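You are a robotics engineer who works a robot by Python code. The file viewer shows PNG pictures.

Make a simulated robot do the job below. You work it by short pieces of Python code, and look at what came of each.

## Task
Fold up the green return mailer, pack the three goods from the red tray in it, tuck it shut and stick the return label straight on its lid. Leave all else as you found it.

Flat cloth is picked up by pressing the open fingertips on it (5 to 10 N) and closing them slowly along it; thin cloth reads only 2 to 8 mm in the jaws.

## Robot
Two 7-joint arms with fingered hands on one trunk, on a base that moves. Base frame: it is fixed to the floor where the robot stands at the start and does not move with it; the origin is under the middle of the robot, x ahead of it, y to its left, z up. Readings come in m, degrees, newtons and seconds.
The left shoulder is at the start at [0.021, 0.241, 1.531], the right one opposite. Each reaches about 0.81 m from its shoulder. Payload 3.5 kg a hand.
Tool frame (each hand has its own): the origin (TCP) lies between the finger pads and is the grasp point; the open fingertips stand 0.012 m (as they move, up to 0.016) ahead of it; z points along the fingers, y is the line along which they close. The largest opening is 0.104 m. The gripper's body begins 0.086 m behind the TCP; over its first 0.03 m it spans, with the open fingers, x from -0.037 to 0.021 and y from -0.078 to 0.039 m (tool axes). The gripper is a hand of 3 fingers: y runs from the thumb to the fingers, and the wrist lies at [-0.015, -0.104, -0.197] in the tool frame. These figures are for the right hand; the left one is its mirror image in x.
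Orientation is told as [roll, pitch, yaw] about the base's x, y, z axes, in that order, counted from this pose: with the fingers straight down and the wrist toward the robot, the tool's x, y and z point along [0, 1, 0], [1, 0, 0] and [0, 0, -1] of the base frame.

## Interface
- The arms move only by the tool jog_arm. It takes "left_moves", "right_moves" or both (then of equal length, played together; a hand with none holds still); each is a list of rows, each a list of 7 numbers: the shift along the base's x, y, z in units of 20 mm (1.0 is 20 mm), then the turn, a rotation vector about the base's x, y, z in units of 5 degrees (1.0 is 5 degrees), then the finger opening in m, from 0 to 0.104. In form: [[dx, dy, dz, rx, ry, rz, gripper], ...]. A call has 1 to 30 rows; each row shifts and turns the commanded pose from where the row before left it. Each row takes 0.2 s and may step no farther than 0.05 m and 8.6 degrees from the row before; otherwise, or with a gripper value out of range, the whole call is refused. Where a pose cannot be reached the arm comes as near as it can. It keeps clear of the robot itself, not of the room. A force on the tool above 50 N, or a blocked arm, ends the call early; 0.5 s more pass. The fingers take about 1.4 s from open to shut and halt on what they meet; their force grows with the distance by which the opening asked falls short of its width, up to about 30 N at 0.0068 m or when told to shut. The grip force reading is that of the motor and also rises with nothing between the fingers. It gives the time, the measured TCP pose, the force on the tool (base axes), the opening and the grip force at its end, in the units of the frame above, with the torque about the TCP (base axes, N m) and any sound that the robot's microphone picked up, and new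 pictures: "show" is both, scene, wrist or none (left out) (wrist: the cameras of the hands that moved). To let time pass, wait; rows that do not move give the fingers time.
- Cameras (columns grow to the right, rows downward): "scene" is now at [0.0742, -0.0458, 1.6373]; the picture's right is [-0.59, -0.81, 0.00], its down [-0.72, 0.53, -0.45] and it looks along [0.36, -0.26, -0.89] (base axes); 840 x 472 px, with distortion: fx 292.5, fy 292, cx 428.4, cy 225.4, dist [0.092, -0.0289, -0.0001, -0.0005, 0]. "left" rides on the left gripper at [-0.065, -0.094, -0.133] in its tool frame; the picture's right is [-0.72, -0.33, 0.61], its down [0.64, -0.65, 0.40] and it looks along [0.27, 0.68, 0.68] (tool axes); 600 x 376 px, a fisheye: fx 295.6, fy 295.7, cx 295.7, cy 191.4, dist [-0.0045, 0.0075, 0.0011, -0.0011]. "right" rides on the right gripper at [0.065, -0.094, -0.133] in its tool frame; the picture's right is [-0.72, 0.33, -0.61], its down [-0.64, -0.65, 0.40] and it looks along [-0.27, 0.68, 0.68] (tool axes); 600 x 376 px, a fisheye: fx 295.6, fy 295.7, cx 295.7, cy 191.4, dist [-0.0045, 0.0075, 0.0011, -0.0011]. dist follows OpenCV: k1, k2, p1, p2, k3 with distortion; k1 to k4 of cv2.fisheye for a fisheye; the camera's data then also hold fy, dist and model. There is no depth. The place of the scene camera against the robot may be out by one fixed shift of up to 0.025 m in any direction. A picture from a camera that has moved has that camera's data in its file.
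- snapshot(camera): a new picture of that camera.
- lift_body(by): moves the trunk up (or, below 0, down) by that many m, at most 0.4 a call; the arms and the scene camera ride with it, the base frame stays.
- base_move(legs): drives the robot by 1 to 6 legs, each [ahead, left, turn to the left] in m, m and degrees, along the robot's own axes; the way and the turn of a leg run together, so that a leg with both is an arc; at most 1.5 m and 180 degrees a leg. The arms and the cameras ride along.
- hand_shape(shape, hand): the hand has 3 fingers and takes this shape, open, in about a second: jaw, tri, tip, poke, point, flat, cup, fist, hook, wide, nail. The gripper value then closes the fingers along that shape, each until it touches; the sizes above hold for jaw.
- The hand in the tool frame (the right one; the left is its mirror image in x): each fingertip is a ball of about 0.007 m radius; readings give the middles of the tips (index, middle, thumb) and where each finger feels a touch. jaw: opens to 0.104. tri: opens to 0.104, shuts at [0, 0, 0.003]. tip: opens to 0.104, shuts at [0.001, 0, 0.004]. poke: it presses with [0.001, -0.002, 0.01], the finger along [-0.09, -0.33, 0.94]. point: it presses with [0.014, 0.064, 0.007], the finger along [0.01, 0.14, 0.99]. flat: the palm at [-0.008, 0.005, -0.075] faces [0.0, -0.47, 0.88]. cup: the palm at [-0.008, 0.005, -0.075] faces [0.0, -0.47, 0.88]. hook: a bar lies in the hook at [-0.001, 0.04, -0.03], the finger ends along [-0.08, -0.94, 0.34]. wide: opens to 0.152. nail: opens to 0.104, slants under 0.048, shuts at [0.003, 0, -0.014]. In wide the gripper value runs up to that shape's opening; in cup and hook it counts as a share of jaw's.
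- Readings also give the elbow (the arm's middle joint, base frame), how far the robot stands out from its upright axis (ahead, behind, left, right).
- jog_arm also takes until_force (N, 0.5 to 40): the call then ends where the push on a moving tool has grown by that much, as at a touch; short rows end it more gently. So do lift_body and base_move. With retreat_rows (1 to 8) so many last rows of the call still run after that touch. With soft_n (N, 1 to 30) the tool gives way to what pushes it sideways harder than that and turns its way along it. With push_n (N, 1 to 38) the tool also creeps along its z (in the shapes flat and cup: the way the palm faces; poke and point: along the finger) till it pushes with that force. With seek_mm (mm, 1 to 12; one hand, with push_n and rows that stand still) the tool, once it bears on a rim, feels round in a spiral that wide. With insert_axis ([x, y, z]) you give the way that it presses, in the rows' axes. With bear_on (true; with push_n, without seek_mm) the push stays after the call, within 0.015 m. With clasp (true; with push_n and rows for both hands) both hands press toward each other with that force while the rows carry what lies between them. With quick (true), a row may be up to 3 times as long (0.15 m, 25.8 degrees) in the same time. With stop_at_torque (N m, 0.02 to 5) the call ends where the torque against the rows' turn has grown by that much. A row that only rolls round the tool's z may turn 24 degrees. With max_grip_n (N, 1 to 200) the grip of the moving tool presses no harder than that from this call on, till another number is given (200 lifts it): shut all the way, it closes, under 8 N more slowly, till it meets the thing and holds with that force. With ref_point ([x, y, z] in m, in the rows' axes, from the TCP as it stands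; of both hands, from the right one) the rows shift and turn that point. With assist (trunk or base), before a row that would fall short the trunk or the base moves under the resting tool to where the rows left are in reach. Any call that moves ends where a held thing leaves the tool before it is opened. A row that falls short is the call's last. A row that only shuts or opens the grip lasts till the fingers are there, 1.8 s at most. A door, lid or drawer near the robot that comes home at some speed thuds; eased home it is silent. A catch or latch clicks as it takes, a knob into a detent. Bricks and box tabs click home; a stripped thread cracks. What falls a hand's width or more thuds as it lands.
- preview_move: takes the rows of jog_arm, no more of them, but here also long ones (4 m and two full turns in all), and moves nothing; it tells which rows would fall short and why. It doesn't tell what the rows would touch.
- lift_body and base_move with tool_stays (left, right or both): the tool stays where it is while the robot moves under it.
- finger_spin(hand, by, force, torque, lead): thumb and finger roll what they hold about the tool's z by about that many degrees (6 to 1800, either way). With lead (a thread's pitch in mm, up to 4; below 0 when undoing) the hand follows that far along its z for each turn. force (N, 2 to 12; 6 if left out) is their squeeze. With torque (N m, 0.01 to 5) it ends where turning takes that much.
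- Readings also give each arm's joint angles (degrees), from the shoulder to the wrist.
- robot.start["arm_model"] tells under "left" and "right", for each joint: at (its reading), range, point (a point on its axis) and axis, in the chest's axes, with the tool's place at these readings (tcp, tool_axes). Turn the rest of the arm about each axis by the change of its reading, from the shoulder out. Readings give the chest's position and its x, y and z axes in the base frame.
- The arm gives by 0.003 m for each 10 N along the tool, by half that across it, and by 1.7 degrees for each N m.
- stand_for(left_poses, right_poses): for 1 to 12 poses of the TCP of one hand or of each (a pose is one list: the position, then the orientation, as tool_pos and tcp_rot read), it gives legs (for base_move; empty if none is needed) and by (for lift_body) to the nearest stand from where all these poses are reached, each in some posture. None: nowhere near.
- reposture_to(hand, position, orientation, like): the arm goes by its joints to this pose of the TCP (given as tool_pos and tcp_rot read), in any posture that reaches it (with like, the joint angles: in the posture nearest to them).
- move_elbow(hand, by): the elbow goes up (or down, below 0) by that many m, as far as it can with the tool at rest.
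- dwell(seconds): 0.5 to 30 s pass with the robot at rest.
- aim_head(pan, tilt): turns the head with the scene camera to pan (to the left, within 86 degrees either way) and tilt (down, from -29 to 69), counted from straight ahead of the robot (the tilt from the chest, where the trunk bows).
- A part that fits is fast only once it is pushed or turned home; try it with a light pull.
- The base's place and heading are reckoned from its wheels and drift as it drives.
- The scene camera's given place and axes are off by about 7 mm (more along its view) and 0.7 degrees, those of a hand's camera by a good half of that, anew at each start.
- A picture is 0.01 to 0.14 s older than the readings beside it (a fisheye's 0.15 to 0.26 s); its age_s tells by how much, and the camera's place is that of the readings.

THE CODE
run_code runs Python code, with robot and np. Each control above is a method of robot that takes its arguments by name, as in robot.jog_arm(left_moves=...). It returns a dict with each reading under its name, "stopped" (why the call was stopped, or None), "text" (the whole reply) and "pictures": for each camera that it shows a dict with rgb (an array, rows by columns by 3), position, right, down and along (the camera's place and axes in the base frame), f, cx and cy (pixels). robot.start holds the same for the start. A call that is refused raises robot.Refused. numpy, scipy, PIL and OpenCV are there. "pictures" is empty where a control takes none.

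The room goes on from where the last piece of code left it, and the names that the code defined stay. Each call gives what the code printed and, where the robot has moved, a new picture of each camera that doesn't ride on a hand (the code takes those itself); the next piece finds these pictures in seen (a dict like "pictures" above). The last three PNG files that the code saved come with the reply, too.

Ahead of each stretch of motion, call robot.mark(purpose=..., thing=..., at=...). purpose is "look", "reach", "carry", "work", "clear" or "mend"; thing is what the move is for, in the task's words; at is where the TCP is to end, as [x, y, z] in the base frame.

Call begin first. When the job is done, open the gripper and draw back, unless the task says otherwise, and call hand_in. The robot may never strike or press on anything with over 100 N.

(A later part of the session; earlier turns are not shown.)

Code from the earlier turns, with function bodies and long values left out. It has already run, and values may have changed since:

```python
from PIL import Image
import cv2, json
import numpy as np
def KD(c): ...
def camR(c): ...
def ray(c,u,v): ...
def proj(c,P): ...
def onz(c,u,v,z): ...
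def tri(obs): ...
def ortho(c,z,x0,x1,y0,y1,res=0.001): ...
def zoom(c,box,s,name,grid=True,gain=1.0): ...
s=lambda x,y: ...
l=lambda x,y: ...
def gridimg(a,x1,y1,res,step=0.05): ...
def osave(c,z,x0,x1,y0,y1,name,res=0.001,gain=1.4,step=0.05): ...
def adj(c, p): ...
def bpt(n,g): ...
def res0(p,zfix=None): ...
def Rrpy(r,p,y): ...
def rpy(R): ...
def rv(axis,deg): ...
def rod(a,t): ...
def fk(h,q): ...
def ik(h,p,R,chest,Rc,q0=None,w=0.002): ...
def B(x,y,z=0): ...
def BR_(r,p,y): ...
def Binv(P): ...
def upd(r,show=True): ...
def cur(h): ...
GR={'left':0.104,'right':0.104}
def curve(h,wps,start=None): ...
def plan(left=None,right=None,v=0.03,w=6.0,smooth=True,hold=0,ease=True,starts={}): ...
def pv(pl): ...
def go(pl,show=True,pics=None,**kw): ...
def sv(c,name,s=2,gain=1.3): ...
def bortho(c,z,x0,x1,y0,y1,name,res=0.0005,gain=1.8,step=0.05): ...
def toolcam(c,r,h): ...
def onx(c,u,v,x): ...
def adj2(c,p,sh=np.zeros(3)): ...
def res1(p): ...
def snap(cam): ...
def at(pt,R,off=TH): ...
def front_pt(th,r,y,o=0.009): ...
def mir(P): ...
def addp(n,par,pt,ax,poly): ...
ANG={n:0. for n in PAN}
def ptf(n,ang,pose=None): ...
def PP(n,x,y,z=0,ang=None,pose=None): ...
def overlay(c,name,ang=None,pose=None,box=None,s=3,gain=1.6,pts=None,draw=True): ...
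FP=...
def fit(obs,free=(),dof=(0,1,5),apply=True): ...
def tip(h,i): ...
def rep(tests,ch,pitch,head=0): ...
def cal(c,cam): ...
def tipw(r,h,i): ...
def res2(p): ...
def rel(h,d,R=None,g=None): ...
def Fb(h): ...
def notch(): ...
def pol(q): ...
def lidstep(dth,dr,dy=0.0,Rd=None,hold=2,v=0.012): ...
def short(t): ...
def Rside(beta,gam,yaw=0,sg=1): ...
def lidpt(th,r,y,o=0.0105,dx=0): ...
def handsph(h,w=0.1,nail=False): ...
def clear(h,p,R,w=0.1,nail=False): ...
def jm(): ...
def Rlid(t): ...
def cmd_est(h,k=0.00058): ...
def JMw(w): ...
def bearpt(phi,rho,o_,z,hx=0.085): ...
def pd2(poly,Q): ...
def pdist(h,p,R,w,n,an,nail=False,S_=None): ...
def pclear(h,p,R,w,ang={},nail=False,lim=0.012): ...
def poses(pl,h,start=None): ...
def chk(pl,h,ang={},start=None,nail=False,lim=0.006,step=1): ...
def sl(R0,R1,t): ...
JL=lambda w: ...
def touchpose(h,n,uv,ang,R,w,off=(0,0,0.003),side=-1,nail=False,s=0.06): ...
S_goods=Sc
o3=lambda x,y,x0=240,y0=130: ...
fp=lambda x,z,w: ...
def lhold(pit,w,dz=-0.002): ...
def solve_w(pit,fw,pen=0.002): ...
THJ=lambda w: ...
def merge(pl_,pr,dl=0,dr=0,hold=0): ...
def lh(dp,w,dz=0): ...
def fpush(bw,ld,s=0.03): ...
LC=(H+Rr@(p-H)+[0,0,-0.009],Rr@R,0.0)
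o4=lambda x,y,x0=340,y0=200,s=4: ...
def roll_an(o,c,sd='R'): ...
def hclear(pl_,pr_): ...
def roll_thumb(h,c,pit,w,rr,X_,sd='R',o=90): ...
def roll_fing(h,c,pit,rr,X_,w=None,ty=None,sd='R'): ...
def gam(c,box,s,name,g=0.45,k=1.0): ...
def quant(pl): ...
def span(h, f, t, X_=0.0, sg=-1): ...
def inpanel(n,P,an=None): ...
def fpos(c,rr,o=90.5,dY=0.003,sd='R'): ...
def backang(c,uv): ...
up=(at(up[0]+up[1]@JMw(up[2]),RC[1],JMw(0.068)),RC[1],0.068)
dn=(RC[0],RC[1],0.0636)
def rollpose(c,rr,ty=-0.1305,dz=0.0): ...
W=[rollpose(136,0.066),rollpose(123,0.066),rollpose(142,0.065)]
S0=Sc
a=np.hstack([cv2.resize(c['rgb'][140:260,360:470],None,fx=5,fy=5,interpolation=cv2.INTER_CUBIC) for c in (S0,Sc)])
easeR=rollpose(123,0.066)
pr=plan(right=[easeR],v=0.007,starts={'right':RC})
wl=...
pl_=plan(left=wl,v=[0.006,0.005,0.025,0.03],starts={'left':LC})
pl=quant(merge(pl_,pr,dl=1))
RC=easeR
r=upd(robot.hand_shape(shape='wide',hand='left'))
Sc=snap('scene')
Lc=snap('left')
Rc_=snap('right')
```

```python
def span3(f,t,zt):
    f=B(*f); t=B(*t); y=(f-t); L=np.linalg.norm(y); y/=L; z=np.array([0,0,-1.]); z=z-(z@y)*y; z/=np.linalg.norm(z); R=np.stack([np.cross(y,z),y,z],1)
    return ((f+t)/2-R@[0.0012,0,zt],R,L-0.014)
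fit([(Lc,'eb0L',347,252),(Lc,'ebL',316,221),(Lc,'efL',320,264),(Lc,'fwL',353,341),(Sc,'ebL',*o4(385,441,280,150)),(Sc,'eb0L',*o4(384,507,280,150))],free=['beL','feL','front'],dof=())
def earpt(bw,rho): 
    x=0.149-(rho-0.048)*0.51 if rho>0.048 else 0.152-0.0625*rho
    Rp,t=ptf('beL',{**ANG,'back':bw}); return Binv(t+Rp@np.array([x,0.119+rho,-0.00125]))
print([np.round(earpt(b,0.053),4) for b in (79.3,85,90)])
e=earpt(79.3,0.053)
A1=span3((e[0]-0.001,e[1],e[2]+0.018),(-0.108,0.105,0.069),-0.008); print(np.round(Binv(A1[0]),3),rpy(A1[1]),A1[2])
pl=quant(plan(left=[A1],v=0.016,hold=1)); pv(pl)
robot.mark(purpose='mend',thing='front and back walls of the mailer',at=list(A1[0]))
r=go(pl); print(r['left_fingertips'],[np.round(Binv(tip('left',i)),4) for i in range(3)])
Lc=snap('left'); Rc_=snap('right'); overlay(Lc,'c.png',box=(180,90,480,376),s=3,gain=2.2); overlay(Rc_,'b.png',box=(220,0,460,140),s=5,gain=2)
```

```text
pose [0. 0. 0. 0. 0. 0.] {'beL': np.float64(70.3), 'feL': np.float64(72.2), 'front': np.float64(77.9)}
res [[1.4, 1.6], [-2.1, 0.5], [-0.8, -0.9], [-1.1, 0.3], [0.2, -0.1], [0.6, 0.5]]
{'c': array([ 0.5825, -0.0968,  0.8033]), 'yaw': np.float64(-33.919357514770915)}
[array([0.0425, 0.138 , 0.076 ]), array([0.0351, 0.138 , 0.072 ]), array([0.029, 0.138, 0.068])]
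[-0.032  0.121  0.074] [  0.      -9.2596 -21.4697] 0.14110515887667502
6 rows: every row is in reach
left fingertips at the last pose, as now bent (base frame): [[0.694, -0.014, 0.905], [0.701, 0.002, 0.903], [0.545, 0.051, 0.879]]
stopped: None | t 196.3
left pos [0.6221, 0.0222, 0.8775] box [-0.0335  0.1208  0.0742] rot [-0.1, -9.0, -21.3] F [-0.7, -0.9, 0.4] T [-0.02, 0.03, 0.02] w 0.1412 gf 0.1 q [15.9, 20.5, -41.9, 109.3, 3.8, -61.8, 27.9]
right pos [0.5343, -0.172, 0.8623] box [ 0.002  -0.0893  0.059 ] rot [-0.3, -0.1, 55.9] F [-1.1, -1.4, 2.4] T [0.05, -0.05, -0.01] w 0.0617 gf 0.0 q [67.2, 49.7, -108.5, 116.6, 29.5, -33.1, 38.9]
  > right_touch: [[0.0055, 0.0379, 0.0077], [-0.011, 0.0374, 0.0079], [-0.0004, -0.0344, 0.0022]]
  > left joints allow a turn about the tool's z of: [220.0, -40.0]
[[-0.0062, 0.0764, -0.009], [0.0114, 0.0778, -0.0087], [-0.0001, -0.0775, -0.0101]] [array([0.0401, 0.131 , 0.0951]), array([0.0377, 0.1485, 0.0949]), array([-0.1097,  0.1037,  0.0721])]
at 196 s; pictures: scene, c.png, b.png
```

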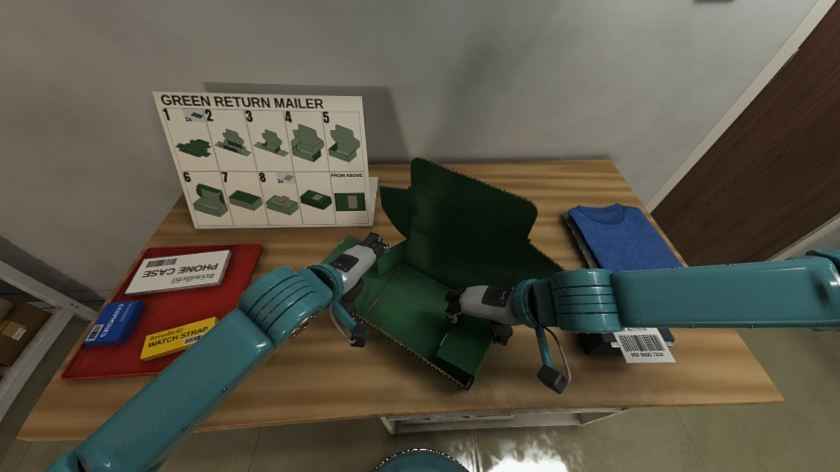

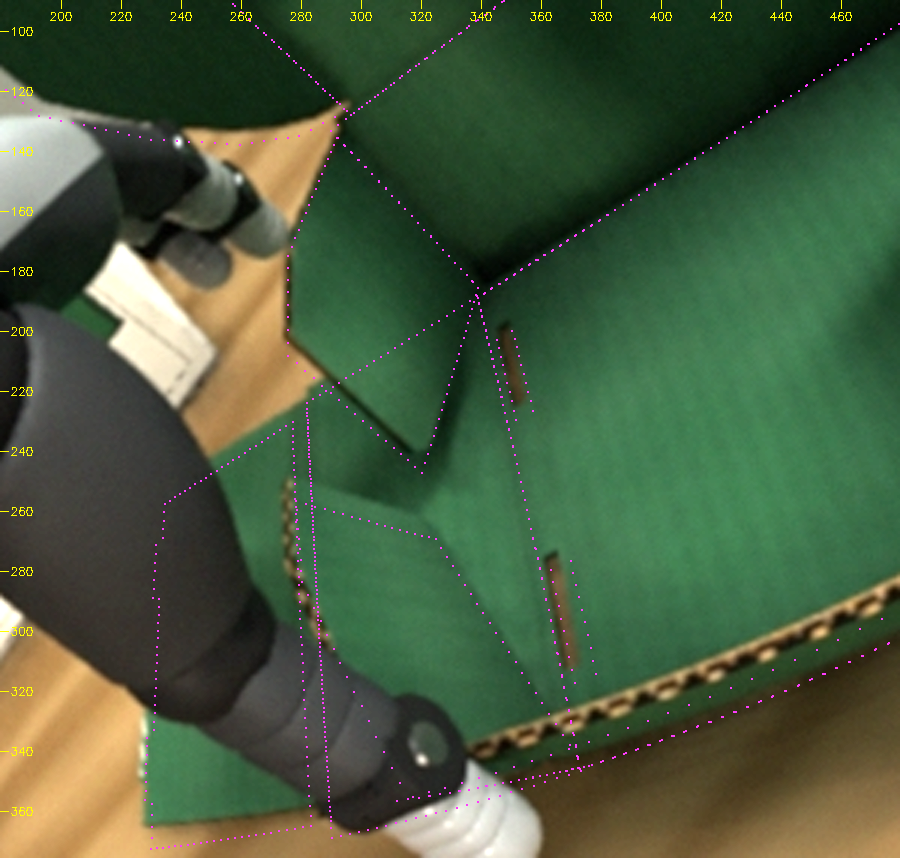

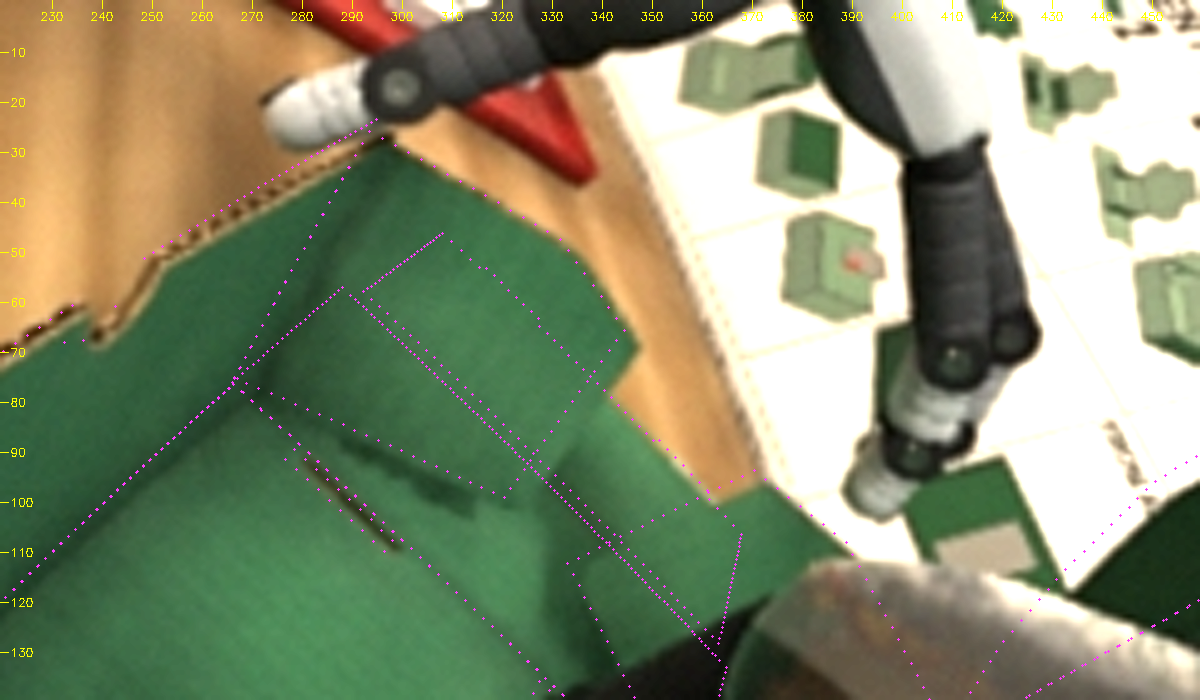

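```python
Sc=snap('scene')
o3c=lambda x,y:(x/3+180-0.5,y/3+90-0.5)
fit([(Lc,'eb0L',*o3c(414,456)),(Lc,'ebL',*o3c(289,340)),(Lc,'efL',*o3c(290,479)),(Lc,'sbL',*o3c(510,363)),(Lc,'sfL',*o3c(562,610)),(Lc,'ifL',*o3c(145,826)),(Rc_,'sfL',289,100),(Rc_,'FR',120,230),(Rc_,'fwL',297,28)],free=['beL','feL','front'])
print([np.round(Binv(tip('left',i)),4) for i in range(3)],[np.round(Binv(tip('right',i)),4) for i in range(3)])
zt=lambda w:np.interp(w,[0.1,0.11,0.12,0.13,0.141,0.151],[0.003,0.002,-0.001,-0.0045,-0.009,-0.014])
def both(bw,dz,tx,tz=0.069):
    e=earpt(bw,0.053); f=(e[0]-0.001,e[1],e[2]+dz); w=span3(f,(tx,0.105,tz),0)[2]; return span3(f,(tx,0.105,tz),zt(w))
W=[both(79.3,0.007,-0.103),both(84.5,0.005,-0.096),both(89.5,0.003,-0.09)]
for p,R,w in W: print(np.round(Binv(p),3),rpy(R),round(w,4))
pl=quant(plan(left=W,v=[0.004,0.0025,0.0025],w=3,hold=2)); pv(pl); print(np.round([x[6] for x in pl['left_moves']],3))
```

```text
pose [ 0.0023  0.0006  0.      0.      0.     -1.1775] {'beL': np.float64(70.2), 'feL': np.float64(73.4), 'front': np.float64(77.0)}
res [[1.4, 0.7], [-0.9, 0.2], [0.9, 0.9], [0.6, -0.5], [0.8, -1.4], [0.9, 0.4], [1.7, 1.7], [2.4, -3.4], [0.8, -2.6]]
{'c': array([ 0.5847, -0.0975,  0.8033]), 'yaw': np.float64(-35.09684251061127)}
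[array([0.0352, 0.1311, 0.0951]), array([0.0324, 0.1485, 0.0949]), array([-0.1141,  0.1007,  0.0721])] [array([-0.0043, -0.05  ,  0.0559]), array([ 0.0125, -0.0494,  0.0577]), array([ 0.0034, -0.131 ,  0.0572])]
[-0.03   0.121  0.069] [  0.      -5.3729 -22.18  ] 0.1349
[-0.03   0.12   0.072] [  0.      -3.5516 -20.8762] 0.1212
[-0.03   0.12   0.072] [ -0.      -1.1061 -19.4885] 0.1092
8 rows: every row is in reach
left fingertips at the last pose, as now bent (base frame): [[0.699, -0.014, 0.886], [0.707, 0.001, 0.886], [0.556, 0.043, 0.884]]
[0.141 0.136 0.136 0.126 0.115 0.109 0.109 0.109]
at 196 s; pictures: scene
```

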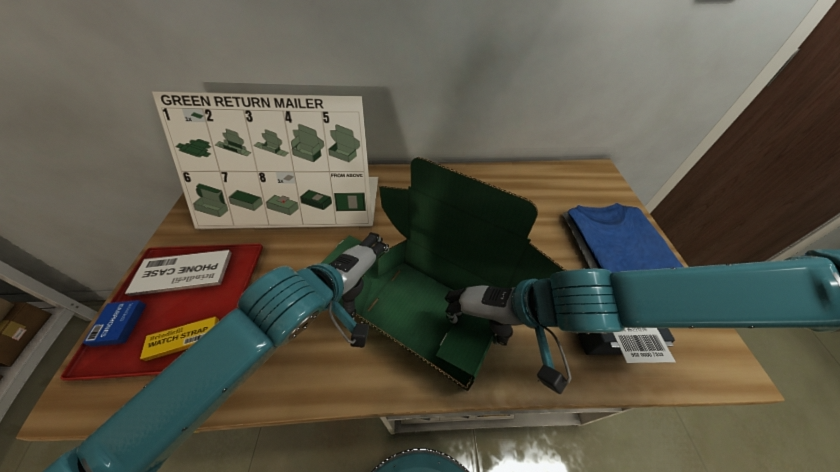

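```python
W=[both(79.3,0.006,-0.112,0.071),both(84.5,0.004,-0.103,0.071),both(89,0.002,-0.095,0.07)]
for p,R,w in W: print(np.round(Binv(p),3),rpy(R),round(w,4))
pl=quant(plan(left=W,v=[0.003,0.001,0.001],w=1.0,hold=2)); print(np.round([x[6] for x in pl['left_moves']],3))
r=go(pl); print(Fb('left'),Fb('right'),r['left_fingertips'],[np.round(Binv(tip('left',i)),4) for i in range(3)])
Sc=snap('scene'); Lc=snap('left'); Rc_=snap('right'); ANG.update(front=88,back=88)
overlay(Sc,'a.png',box=(280,150,600,420),s=4,gain=2.0); overlay(Lc,'c.png',box=(180,90,480,376),s=3,gain=2.2); overlay(Rc_,'b.png',s=2,gain=2)
```

```text
[-0.034  0.121  0.066] [  0.      -3.9866 -22.9138] 0.1435
[-0.034  0.12   0.07 ] [  0.      -2.1719 -21.5713] 0.1278
[-0.033  0.12   0.071] [ -0.      -0.3575 -20.1596] 0.1146
[0.141 0.141 0.141 0.141 0.141 0.141 0.14  0.136 0.132 0.128 0.123 0.115
 0.115 0.115 0.115]
stopped: None | t 199.8
left pos [0.629, 0.0173, 0.8757] box [-0.0298  0.1194  0.0724] rot [-0.1, -0.6, -20.5] F [-0.4, 0.6, 1.5] T [0.02, -0.02, -0.02] w 0.1274 gf 8.1 q [21.8, 17.0, -42.3, 104.4, 9.4, -71.2, 26.1]
right pos [0.5339, -0.1729, 0.8611] box [ 0.0018 -0.0909  0.0578] rot [-0.4, -0.1, 55.9] F [-0.5, -0.2, -0.3] T [0.01, -0.04, -0.02] w 0.0615 gf 0.1 q [67.1, 49.7, -108.5, 116.5, 29.5, -33.1, 38.8]
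  > left_mean force: [-1.09, 1.24, 2.21]
  > left_touch: [-, -, [-0.0012, -0.0624, -0.0022]]
  > right_mean force: [-0.05, -0.81, 0.48]
  > right_touch: [-, [-0.0117, 0.0377, 0.0095], [-0.0008, -0.0329, 0.0021]]
  > left joints allow a turn about the tool's z of: [150.0, -50.0]
[-1.6048  0.3878  2.21  ] [ 0.4248 -0.6915  0.48  ] [[-0.0062, 0.0668, -0.0027], [0.0113, 0.069, -0.003], [0.0, -0.0676, -0.0037]] [array([0.0364, 0.1302, 0.0758]), array([0.0341, 0.1477, 0.0761]), array([-0.0952,  0.1023,  0.0754])]
at 200 s; pictures: scene, a.png, c.png, b.png
```

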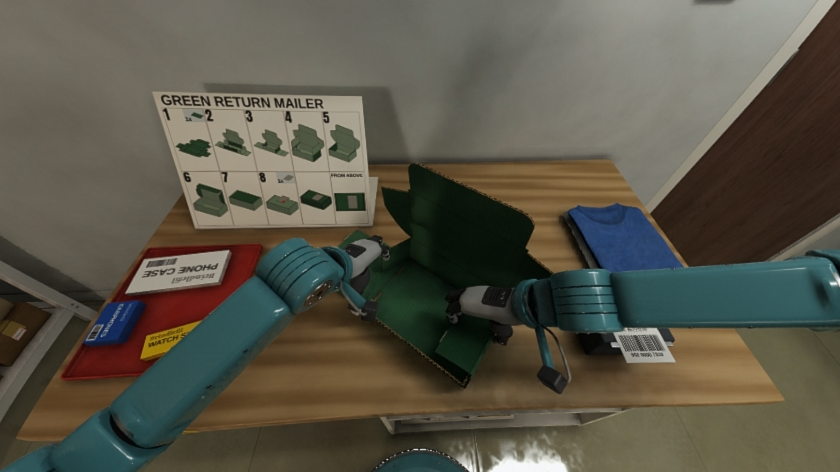

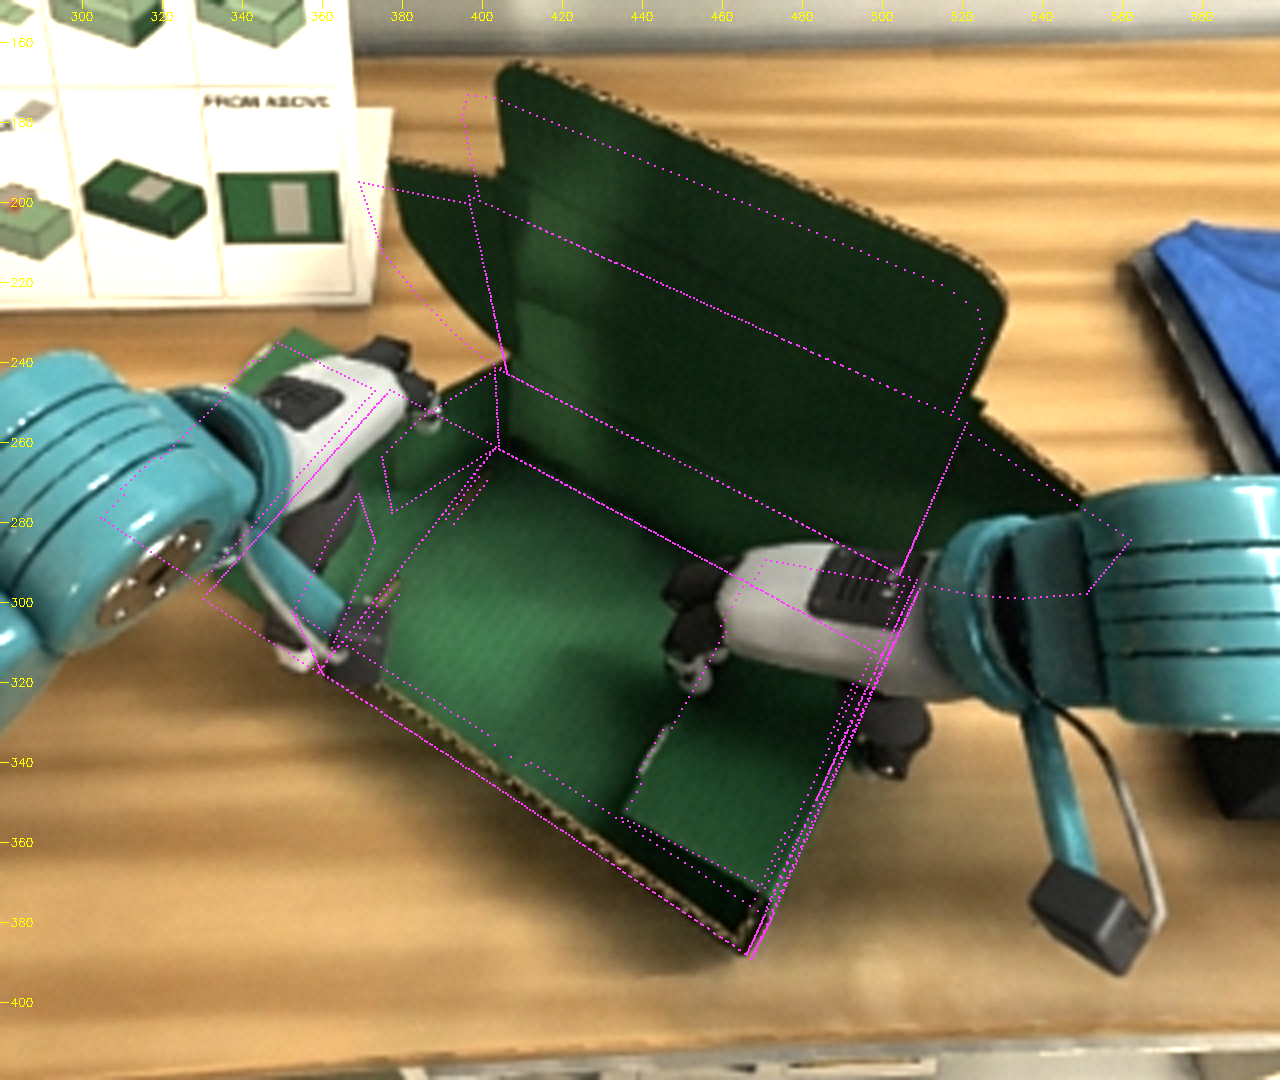

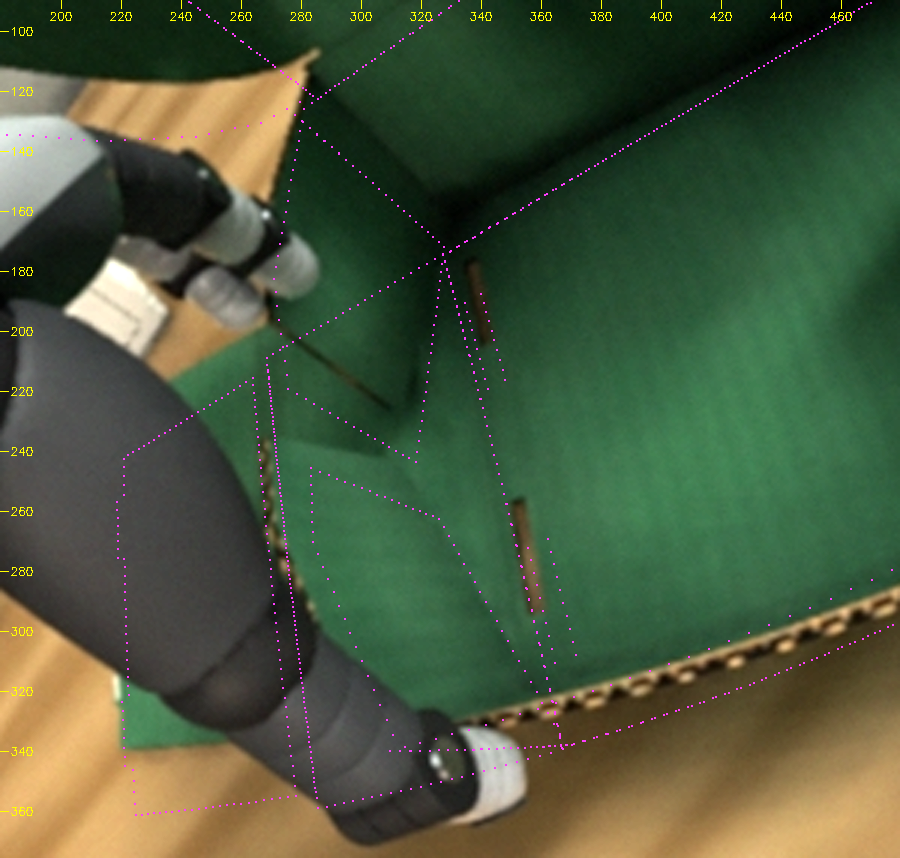

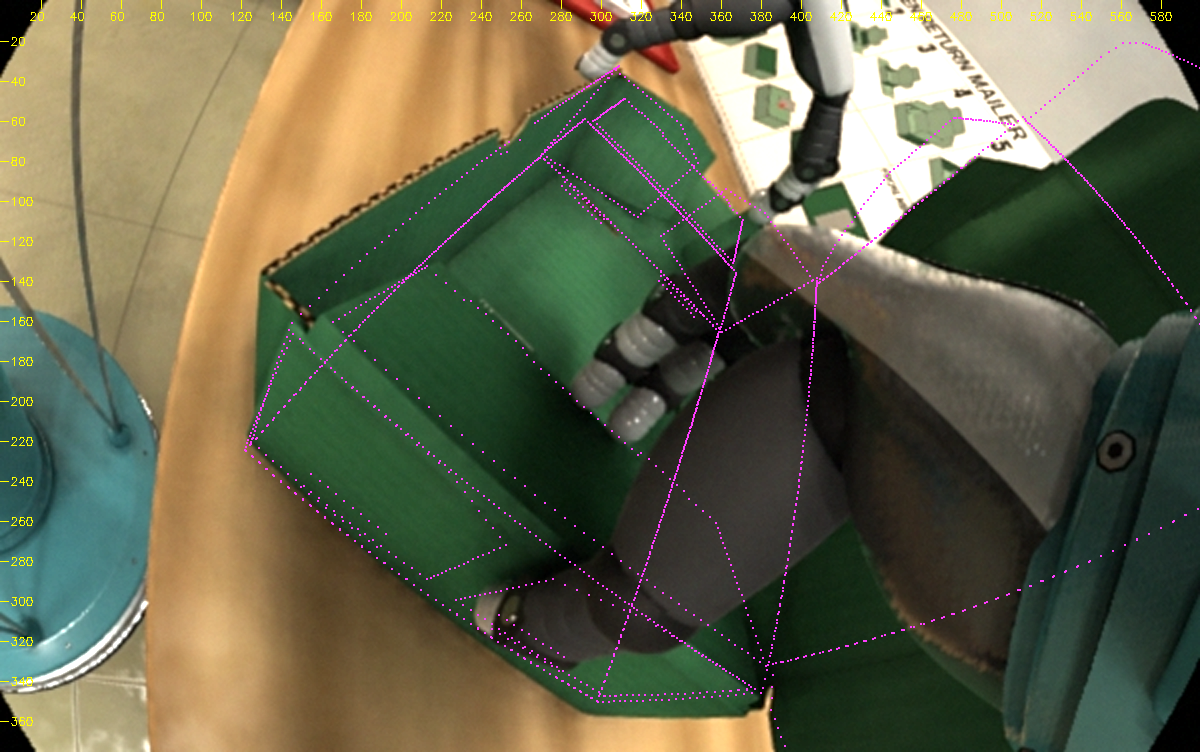

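```python
ANG.update(front=80,back=84)
o4a=lambda x,y:o4(x,y,280,150)
fit([(Lc,'eb0L',*o3c(393,411)),(Lc,'efL',*o3c(265,437)),(Lc,'sbL',*o3c(480,303)),(Lc,'sfL',*o3c(528,557)),(Lc,'ifL',*o3c(122,749)),(Rc_,'FR',124,221),(Rc_,'fwL',309,36),(Rc_,'fwR',133,136),(Sc,'ftL',*o4a(389,157)),(Sc,'ibL',*o4a(295,329)),(Sc,'FR',*o4a(748,953)),(Sc,'fwR',*o4a(738,940))],free=['beL','feL','front','back'])
print([np.round(Binv(tip('left',i)),4) for i in range(3)],[np.round(Binv(tip('right',i)),4) for i in range(3)])
print([inpanel('beL',tip('left',i)) for i in range(2)],inpanel('front',tip('left',2)))
overlay(Lc,'c.png',box=(180,90,480,376),s=3,gain=2.2); overlay(Rc_,'b.png',s=2,gain=2)
```

```text
pose [ 0.0073  0.0002  0.      0.      0.     -3.3065] {'beL': np.float64(66.3), 'feL': np.float64(72.5), 'front': np.float64(77.9), 'back': np.float64(87.1)}
res [[-0.0, 0.8], [1.5, 2.1], [0.2, -1.3], [1.1, -1.3], [0.8, 0.9], [3.2, -1.2], [1.1, -3.1], [-0.1, 0.3], [1.0, 0.6], [3.3, -2.0], [-1.6, -0.8], [-0.6, -0.2]]
{'c': array([ 0.5908, -0.1016,  0.8033]), 'yaw': np.float64(-38.40330478057471)}
[array([0.0215, 0.1315, 0.0758]), array([0.0182, 0.1488, 0.0761]), array([-0.1083,  0.0961,  0.0754])] [array([-0.0092, -0.052 ,  0.055 ]), array([ 0.009 , -0.0505,  0.0546]), array([ 0.0045, -0.1313,  0.0558])]
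[array([0.1513, 0.1797, 0.013 ]), array([ 0.1514,  0.1896, -0.0016])] [-0.1585  0.0961 -0.0133]
at 200 s; pictures: c.png, b.png
```

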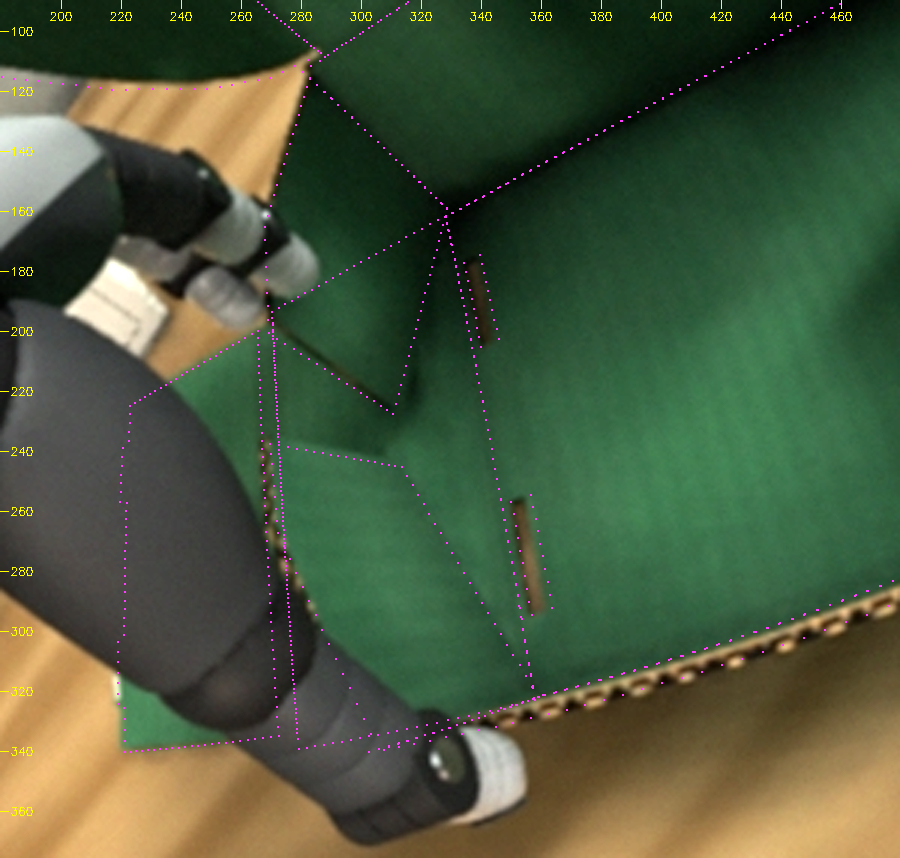

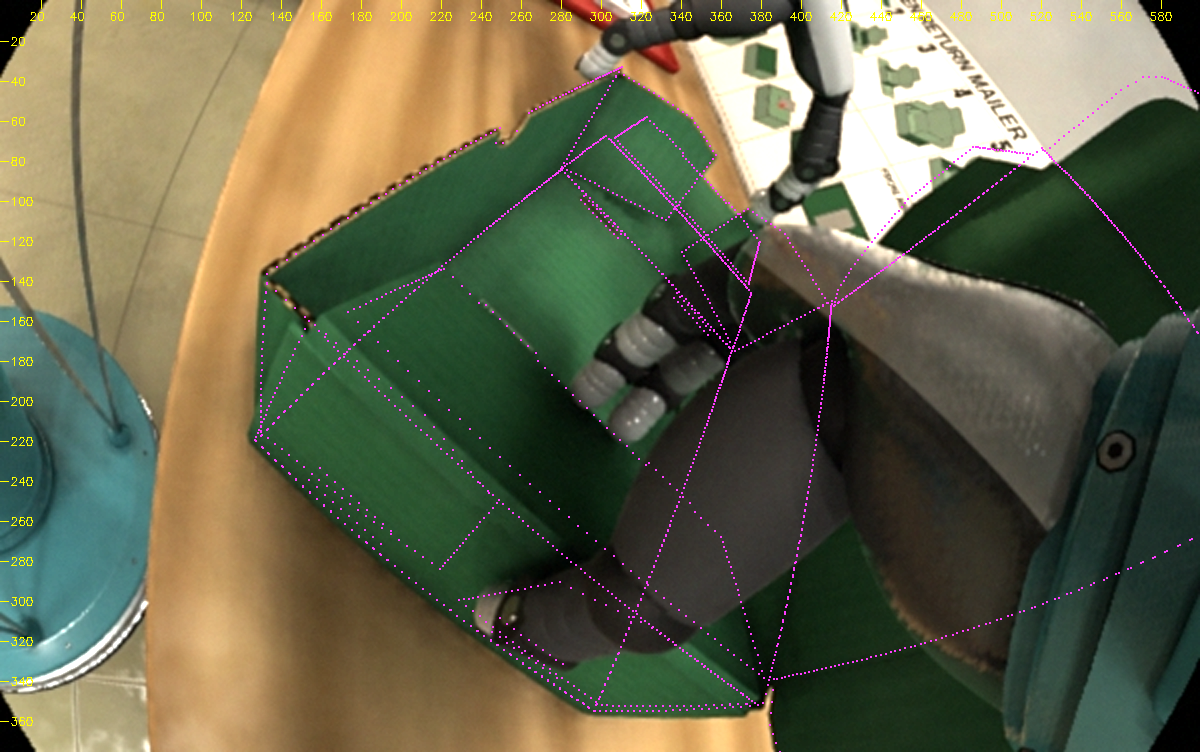

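```python
zt=lambda w:np.interp(w,[0.1,0.11,0.1215,0.1406,0.151],[0.002,0.0,-0.003,-0.009,-0.014])
def wide(f,t):
    w=span3(f,t,0)[2]; p,R,_=span3(f,t,zt(w)); return (p,R,0.141-(0.1406-w)/0.76)
W=[wide((0.0313,0.135,0.08),(-0.111,0.096,0.074)),wide((0.0305,0.135,0.068),(-0.111,0.096,0.0705))]
for p,R,w in W: print(np.round(Binv(p),3),rpy(R),round(w,4))
pl=quant(plan(left=W,v=[0.003,0.002],w=1.5,hold=2)); print(np.round([x[6] for x in pl['left_moves']],3))
r=go(pl); print(Fb('left'),Fb('right'),r['left_fingertips'],[np.round(Binv(tip('left',i)),4) for i in range(3)])
Sc=snap('scene'); Lc=snap('left'); Rc_=snap('right'); ANG.update(back=89)
overlay(Sc,'a.png',box=(280,150,600,420),s=4,gain=2.0); overlay(Lc,'c.png',box=(180,90,480,376),s=3,gain=2.2); overlay(Rc_,'b.png',s=2,gain=2)
```

```text
[-0.039  0.114  0.07 ] [  0.      -2.3286 -23.0767] 0.1319
[-0.04   0.114  0.063] [  0.       0.9758 -22.9941] 0.1307
[0.119 0.127 0.131 0.131 0.131 0.131 0.131 0.131 0.131]
stopped: None | t 202.6
left pos [0.6292, 0.0132, 0.8651] box [-0.0412  0.1138  0.0618] rot [-0.1, 0.9, -22.5] F [-0.6, 0.0, 1.3] T [-0.02, -0.05, 0.09] w 0.1312 gf 0.2 q [23.2, 16.4, -43.1, 101.3, 11.4, -70.5, 23.9]
right pos [0.5339, -0.1728, 0.8612] box [-0.0003 -0.0912  0.0579] rot [-0.3, -0.2, 55.9] F [0.4, 0.2, 0.3] T [0.08, -0.03, -0.03] w 0.0624 gf 0.1 q [67.1, 49.7, -108.5, 116.5, 29.4, -33.1, 38.9]
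  > left_mean force: [-0.81, 1.59, 1.08]
  > left_touch: [-, [0.0056, 0.0794, -0.0043], -]
  > right_mean force: [-0.14, -0.26, 1.1]
  > right_touch: [[0.0058, 0.0369, 0.0094], -, [-0.0009, -0.0341, 0.0018]]
  > left joints allow a turn about the tool's z of: [130.0, -60.0]
[-1.6225  0.7428  1.08  ] [ 0.0518 -0.2907  1.1   ] [[-0.0055, 0.0719, -0.0064], [0.0094, 0.0728, -0.006], [-0.0002, -0.0728, -0.0059]] [array([0.0295, 0.1282, 0.0671]), array([0.0263, 0.1428, 0.0666]), array([-0.1111,  0.0937,  0.0688])]
at 203 s; pictures: scene, a.png, c.png, b.png
```

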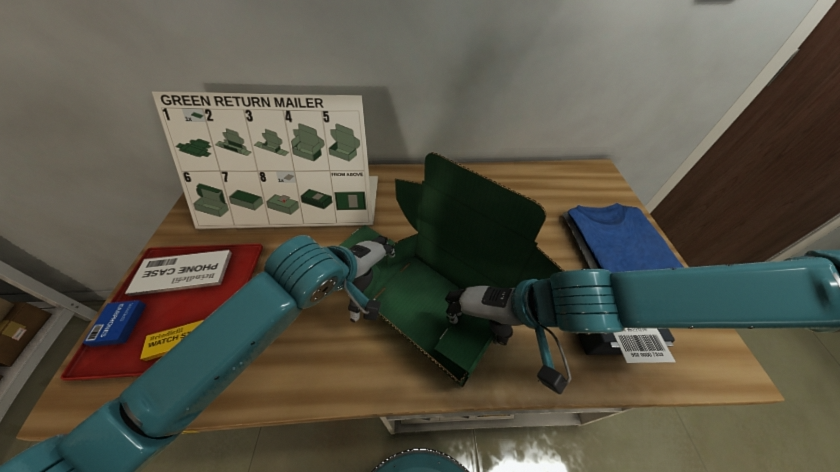

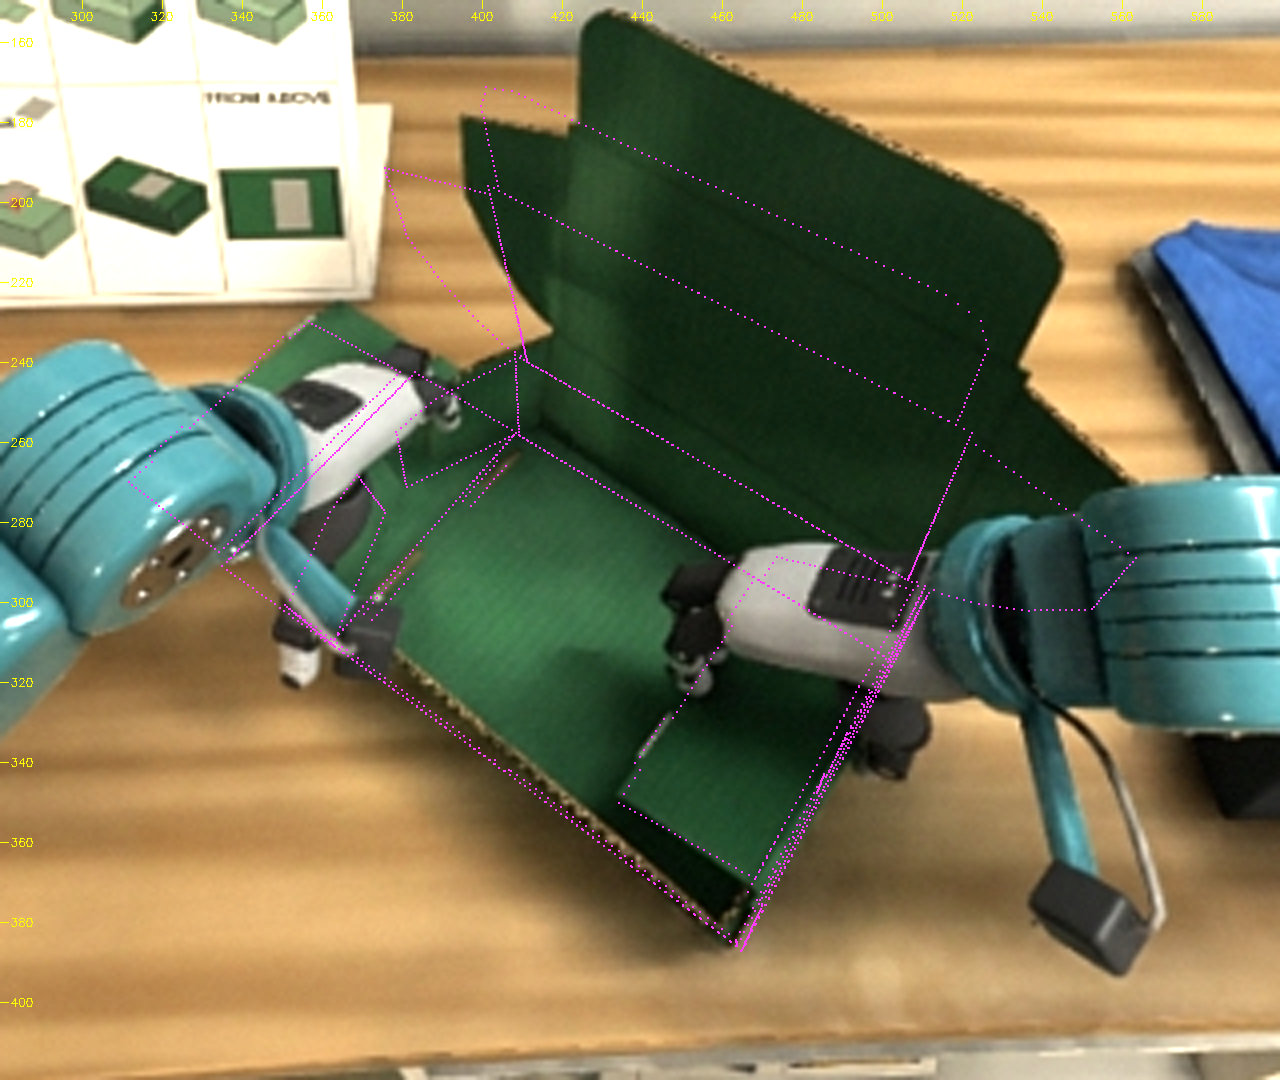

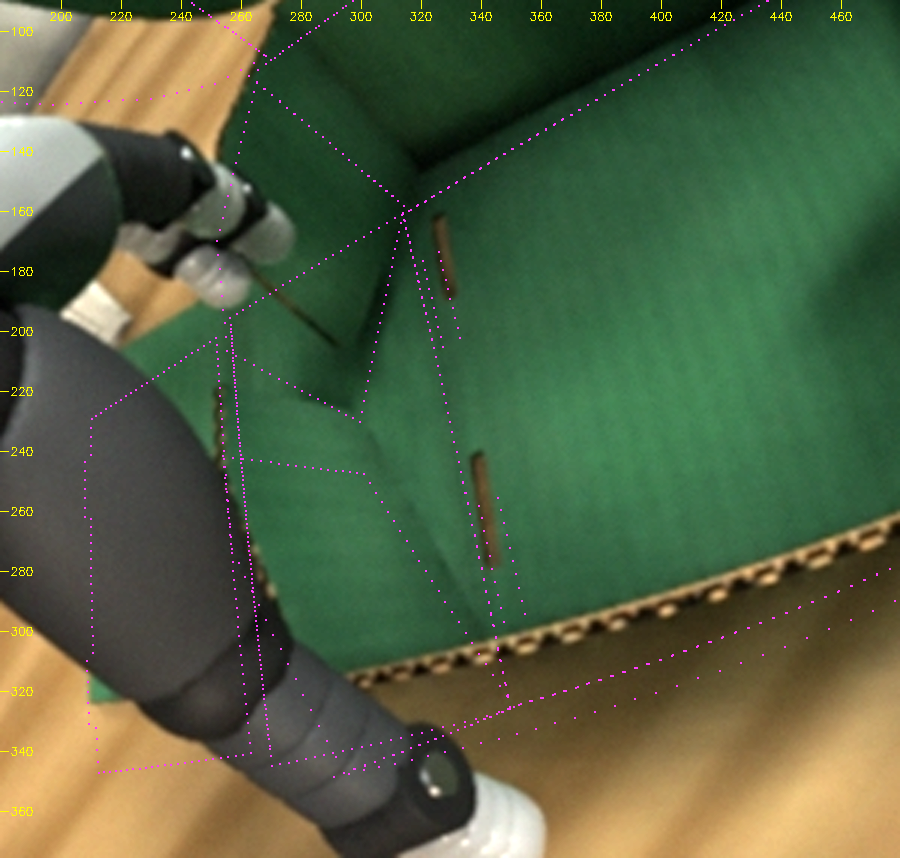

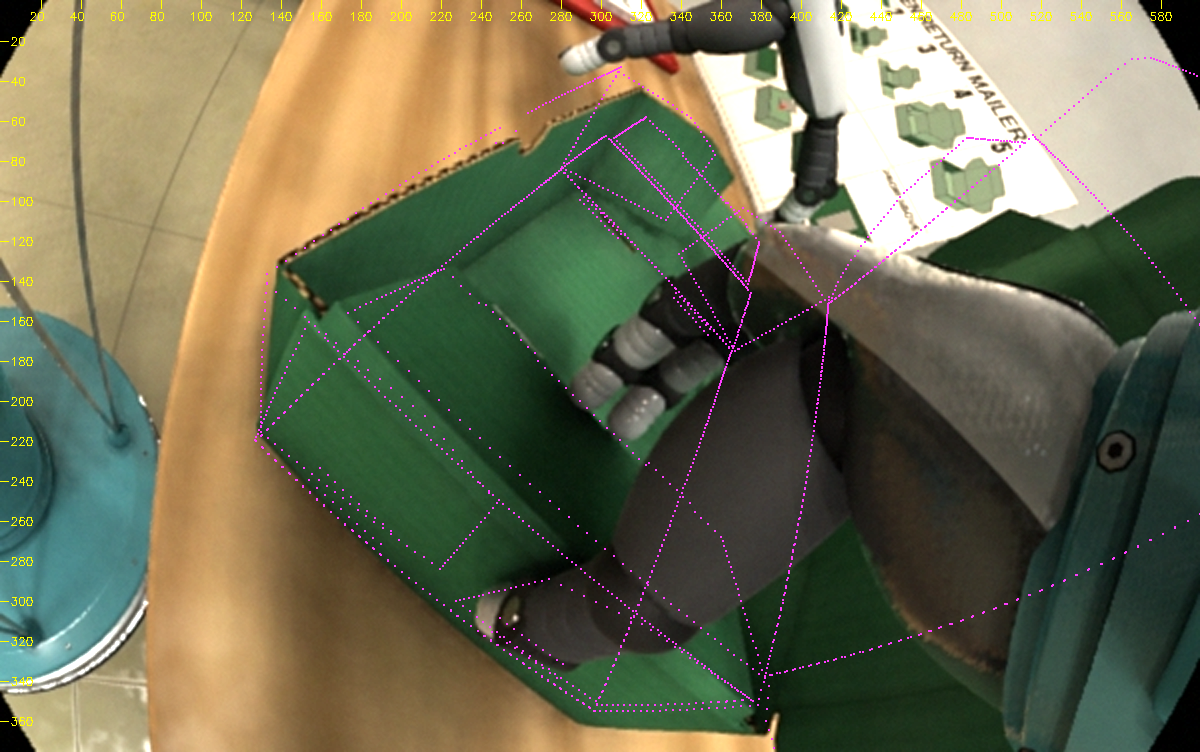

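```python
ANG.update(back=78)
fit([(Lc,'eb0L',*o3c(338,346)),(Lc,'efL',*o3c(218,387)),(Lc,'sbL',*o3c(445,256)),(Lc,'sfL',*o3c(486,510)),(Lc,'ifL',*o3c(91,702)),(Lc,'BL',*o3c(420,168)),(Rc_,'FR',129,220),(Rc_,'fwL',321,44),(Rc_,'fwR',140,131),(Sc,'ftL',*o4a(461,117)),(Sc,'ibL',*o4a(342,302)),(Sc,'FR',*o4a(738,948)),(Sc,'fwR',*o4a(725,930))],free=['beL','feL','front','back'])
print([np.round(Binv(tip('left',i)),4) for i in range(3)],[np.round(Binv(tip('right',i)),4) for i in range(3)])
print([inpanel('beL',tip('left',i)) for i in range(2)],inpanel('front',tip('left',2)),PP(*FP['ibL']))
def shift(c0,c1,box):
    x0,y0,x1,y1=box; g=lambda c:np.float32(cv2.cvtColor(c['rgb'][y0:y1,x0:x1],cv2.COLOR_RGB2GRAY))
    return np.round(cv2.phaseCorrelate(g(c0),g(c1),cv2.createHanningWindow((x1-x0,y1-y0),cv2.CV_32F))[0],2)
for nm,bx in [('boardL',(160,95,260,220)),('boardR',(290,110,372,225)),('door',(690,20,800,150)),('tray',(70,290,160,380)),('shirt',(560,195,660,250))]: print(nm,shift(S_goods,Sc,bx))
overlay(Lc,'c.png',box=(180,90,480,376),s=3,gain=2.2)
```

```text
pose [ 0.0073 -0.0022  0.      0.      0.     -3.8289] {'beL': np.float64(66.2), 'feL': np.float64(71.8), 'front': np.float64(78.3), 'back': np.float64(80.0)}
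res [[0.0, 1.5], [0.5, 0.5], [0.1, -1.7], [0.7, -1.8], [0.1, 0.1], [-2.2, 0.3], [0.7, -4.1], [0.4, -1.4], [-0.3, 0.7], [1.0, 0.3], [0.8, -0.3], [-1.0, -0.5], [0.3, 0.3]]
{'c': array([ 0.5951, -0.1078,  0.8033]), 'yaw': np.float64(-42.23217681526053)}
[array([0.0135, 0.1316, 0.0671]), array([0.0093, 0.146 , 0.0666]), array([-0.1245,  0.0878,  0.0688])] [array([-0.0138, -0.0501,  0.0539]), array([ 0.0043, -0.0482,  0.0548]), array([ 0.0038, -0.1295,  0.0556])]
[array([0.1332, 0.1933, 0.019 ]), array([0.1321, 0.2028, 0.0075])] [-0.1552  0.0878 -0.0311] [0.8363 0.0515 0.8033]
boardL [-0.55 -0.28]
boardR [ 0.03 -1.17]
door [0.46 0.49]
tray [-1.03  0.25]
shirt [ 0.56 -0.13]
at 203 s; pictures: c.png
```

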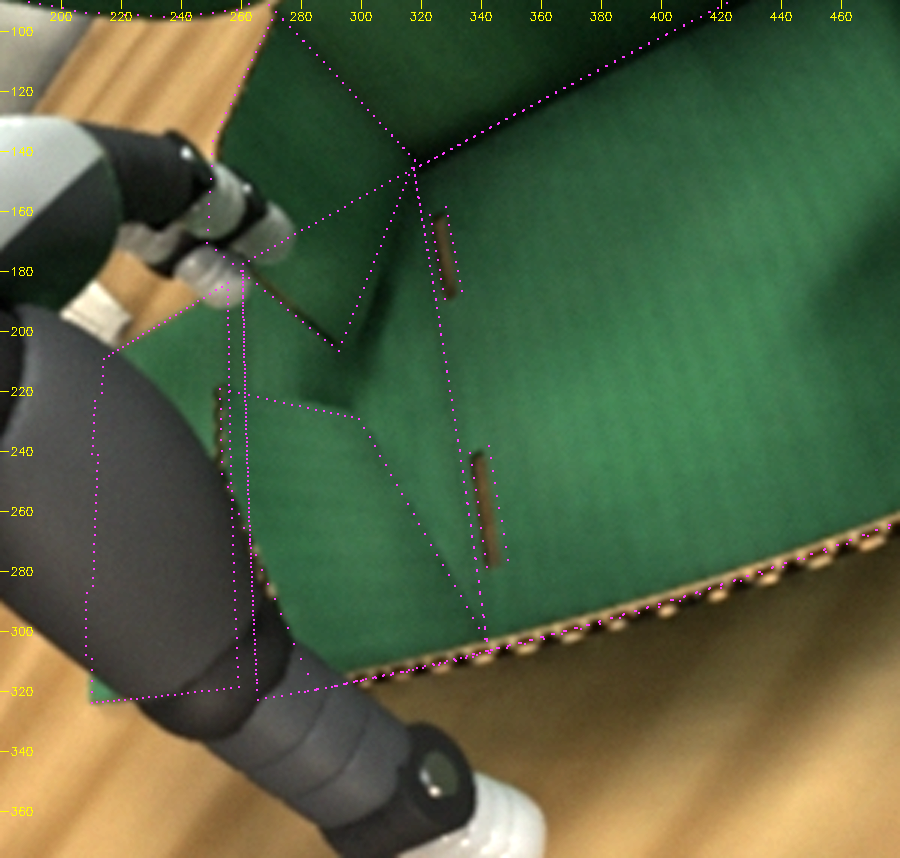

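```python
MID=np.array([0.0109,0.0819,-0.0125]); THW=np.array([0.0005,-0.0832,-0.0143])
e=earpt(80,0.044); print(e)
RA=BR_(0,2,13); p,R=cur('left')
W=[(p+B(-0.007,0,0.008)-B(0,0,0),R,0.133),(at(B(0.018,0.143,0.094),RA,MID),RA,0.151),(at(B(e[0],e[1],e[2]+0.014),RA,MID),RA,0.151)]
for p,R,w in W: print(np.round(Binv(p),3),np.round(Binv(p+R@THW),3))
pl=quant(plan(left=W,v=[0.006,0.008,0.012],hold=1)); pv(pl)
robot.mark(purpose='mend',thing='back wall of the mailer',at=list(W[-1][0]))
r=go(pl); print(Fb('left'),r['left_fingertips'],[np.round(Binv(tip('left',i)),4) for i in range(3)],[inpanel('beL',tip('left',i)) for i in range(2)])
Lc=snap('left'); Rc_=snap('right'); Sc=snap('scene')
overlay(Lc,'c.png',box=(180,90,480,376),s=3,gain=2.2,pts=[tip('left',1),tip('left',0)]); overlay(Sc,'a.png',box=(330,190,470,330),s=7,gain=2.2,pts=[tip('left',1),tip('left',0)])
```

```text
[0.0516 0.1379 0.0766]
[-0.063  0.112  0.07 ] [-0.141  0.085  0.085]
[-0.06   0.114  0.084] [-0.14   0.096  0.102]
[-0.026  0.109  0.081] [-0.107  0.091  0.098]
9 rows: every row is in reach
left fingertips at the last pose, as now bent (base frame): [[0.709, -0.05, 0.888], [0.717, -0.036, 0.886], [0.586, 0.026, 0.893]]
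stopped: None | t 205.1
left pos [0.6477, -0.0098, 0.885] box [-0.027   0.1079  0.0817] rot [0.0, 2.1, -29.5] F [0.1, -0.9, 1.1] T [0.02, 0.02, 0.02] w 0.1508 gf 0.0 q [29.8, 13.7, -44.3, 96.6, 18.2, -72.0, 17.3]
right pos [0.534, -0.1728, 0.861] box [-0.0016 -0.0892  0.0577] rot [-0.3, -0.1, 55.9] F [-0.8, -0.4, 0.1] T [0.03, -0.04, -0.04] w 0.0617 gf 0.0 q [67.1, 49.6, -108.5, 116.5, 29.5, -33.1, 38.8]
  > right_touch: [[0.0054, 0.0376, 0.0079], -, [-0.0005, -0.0339, 0.0023]]
  > left joints allow a turn about the tool's z of: [110.0, -60.0]
[ 0.679  -0.5992  1.1   ] [[-0.006, 0.0811, -0.0143], [0.0114, 0.0831, -0.0135], [0.0004, -0.0836, -0.0142]] [array([0.0539, 0.12  , 0.093 ]), array([0.052 , 0.1374, 0.0921]), array([-0.108,  0.09 ,  0.099])] [array([0.1658, 0.1564, 0.0154]), array([0.1646, 0.165 , 0.0001])]
at 205 s; pictures: scene, c.png, a.png
```

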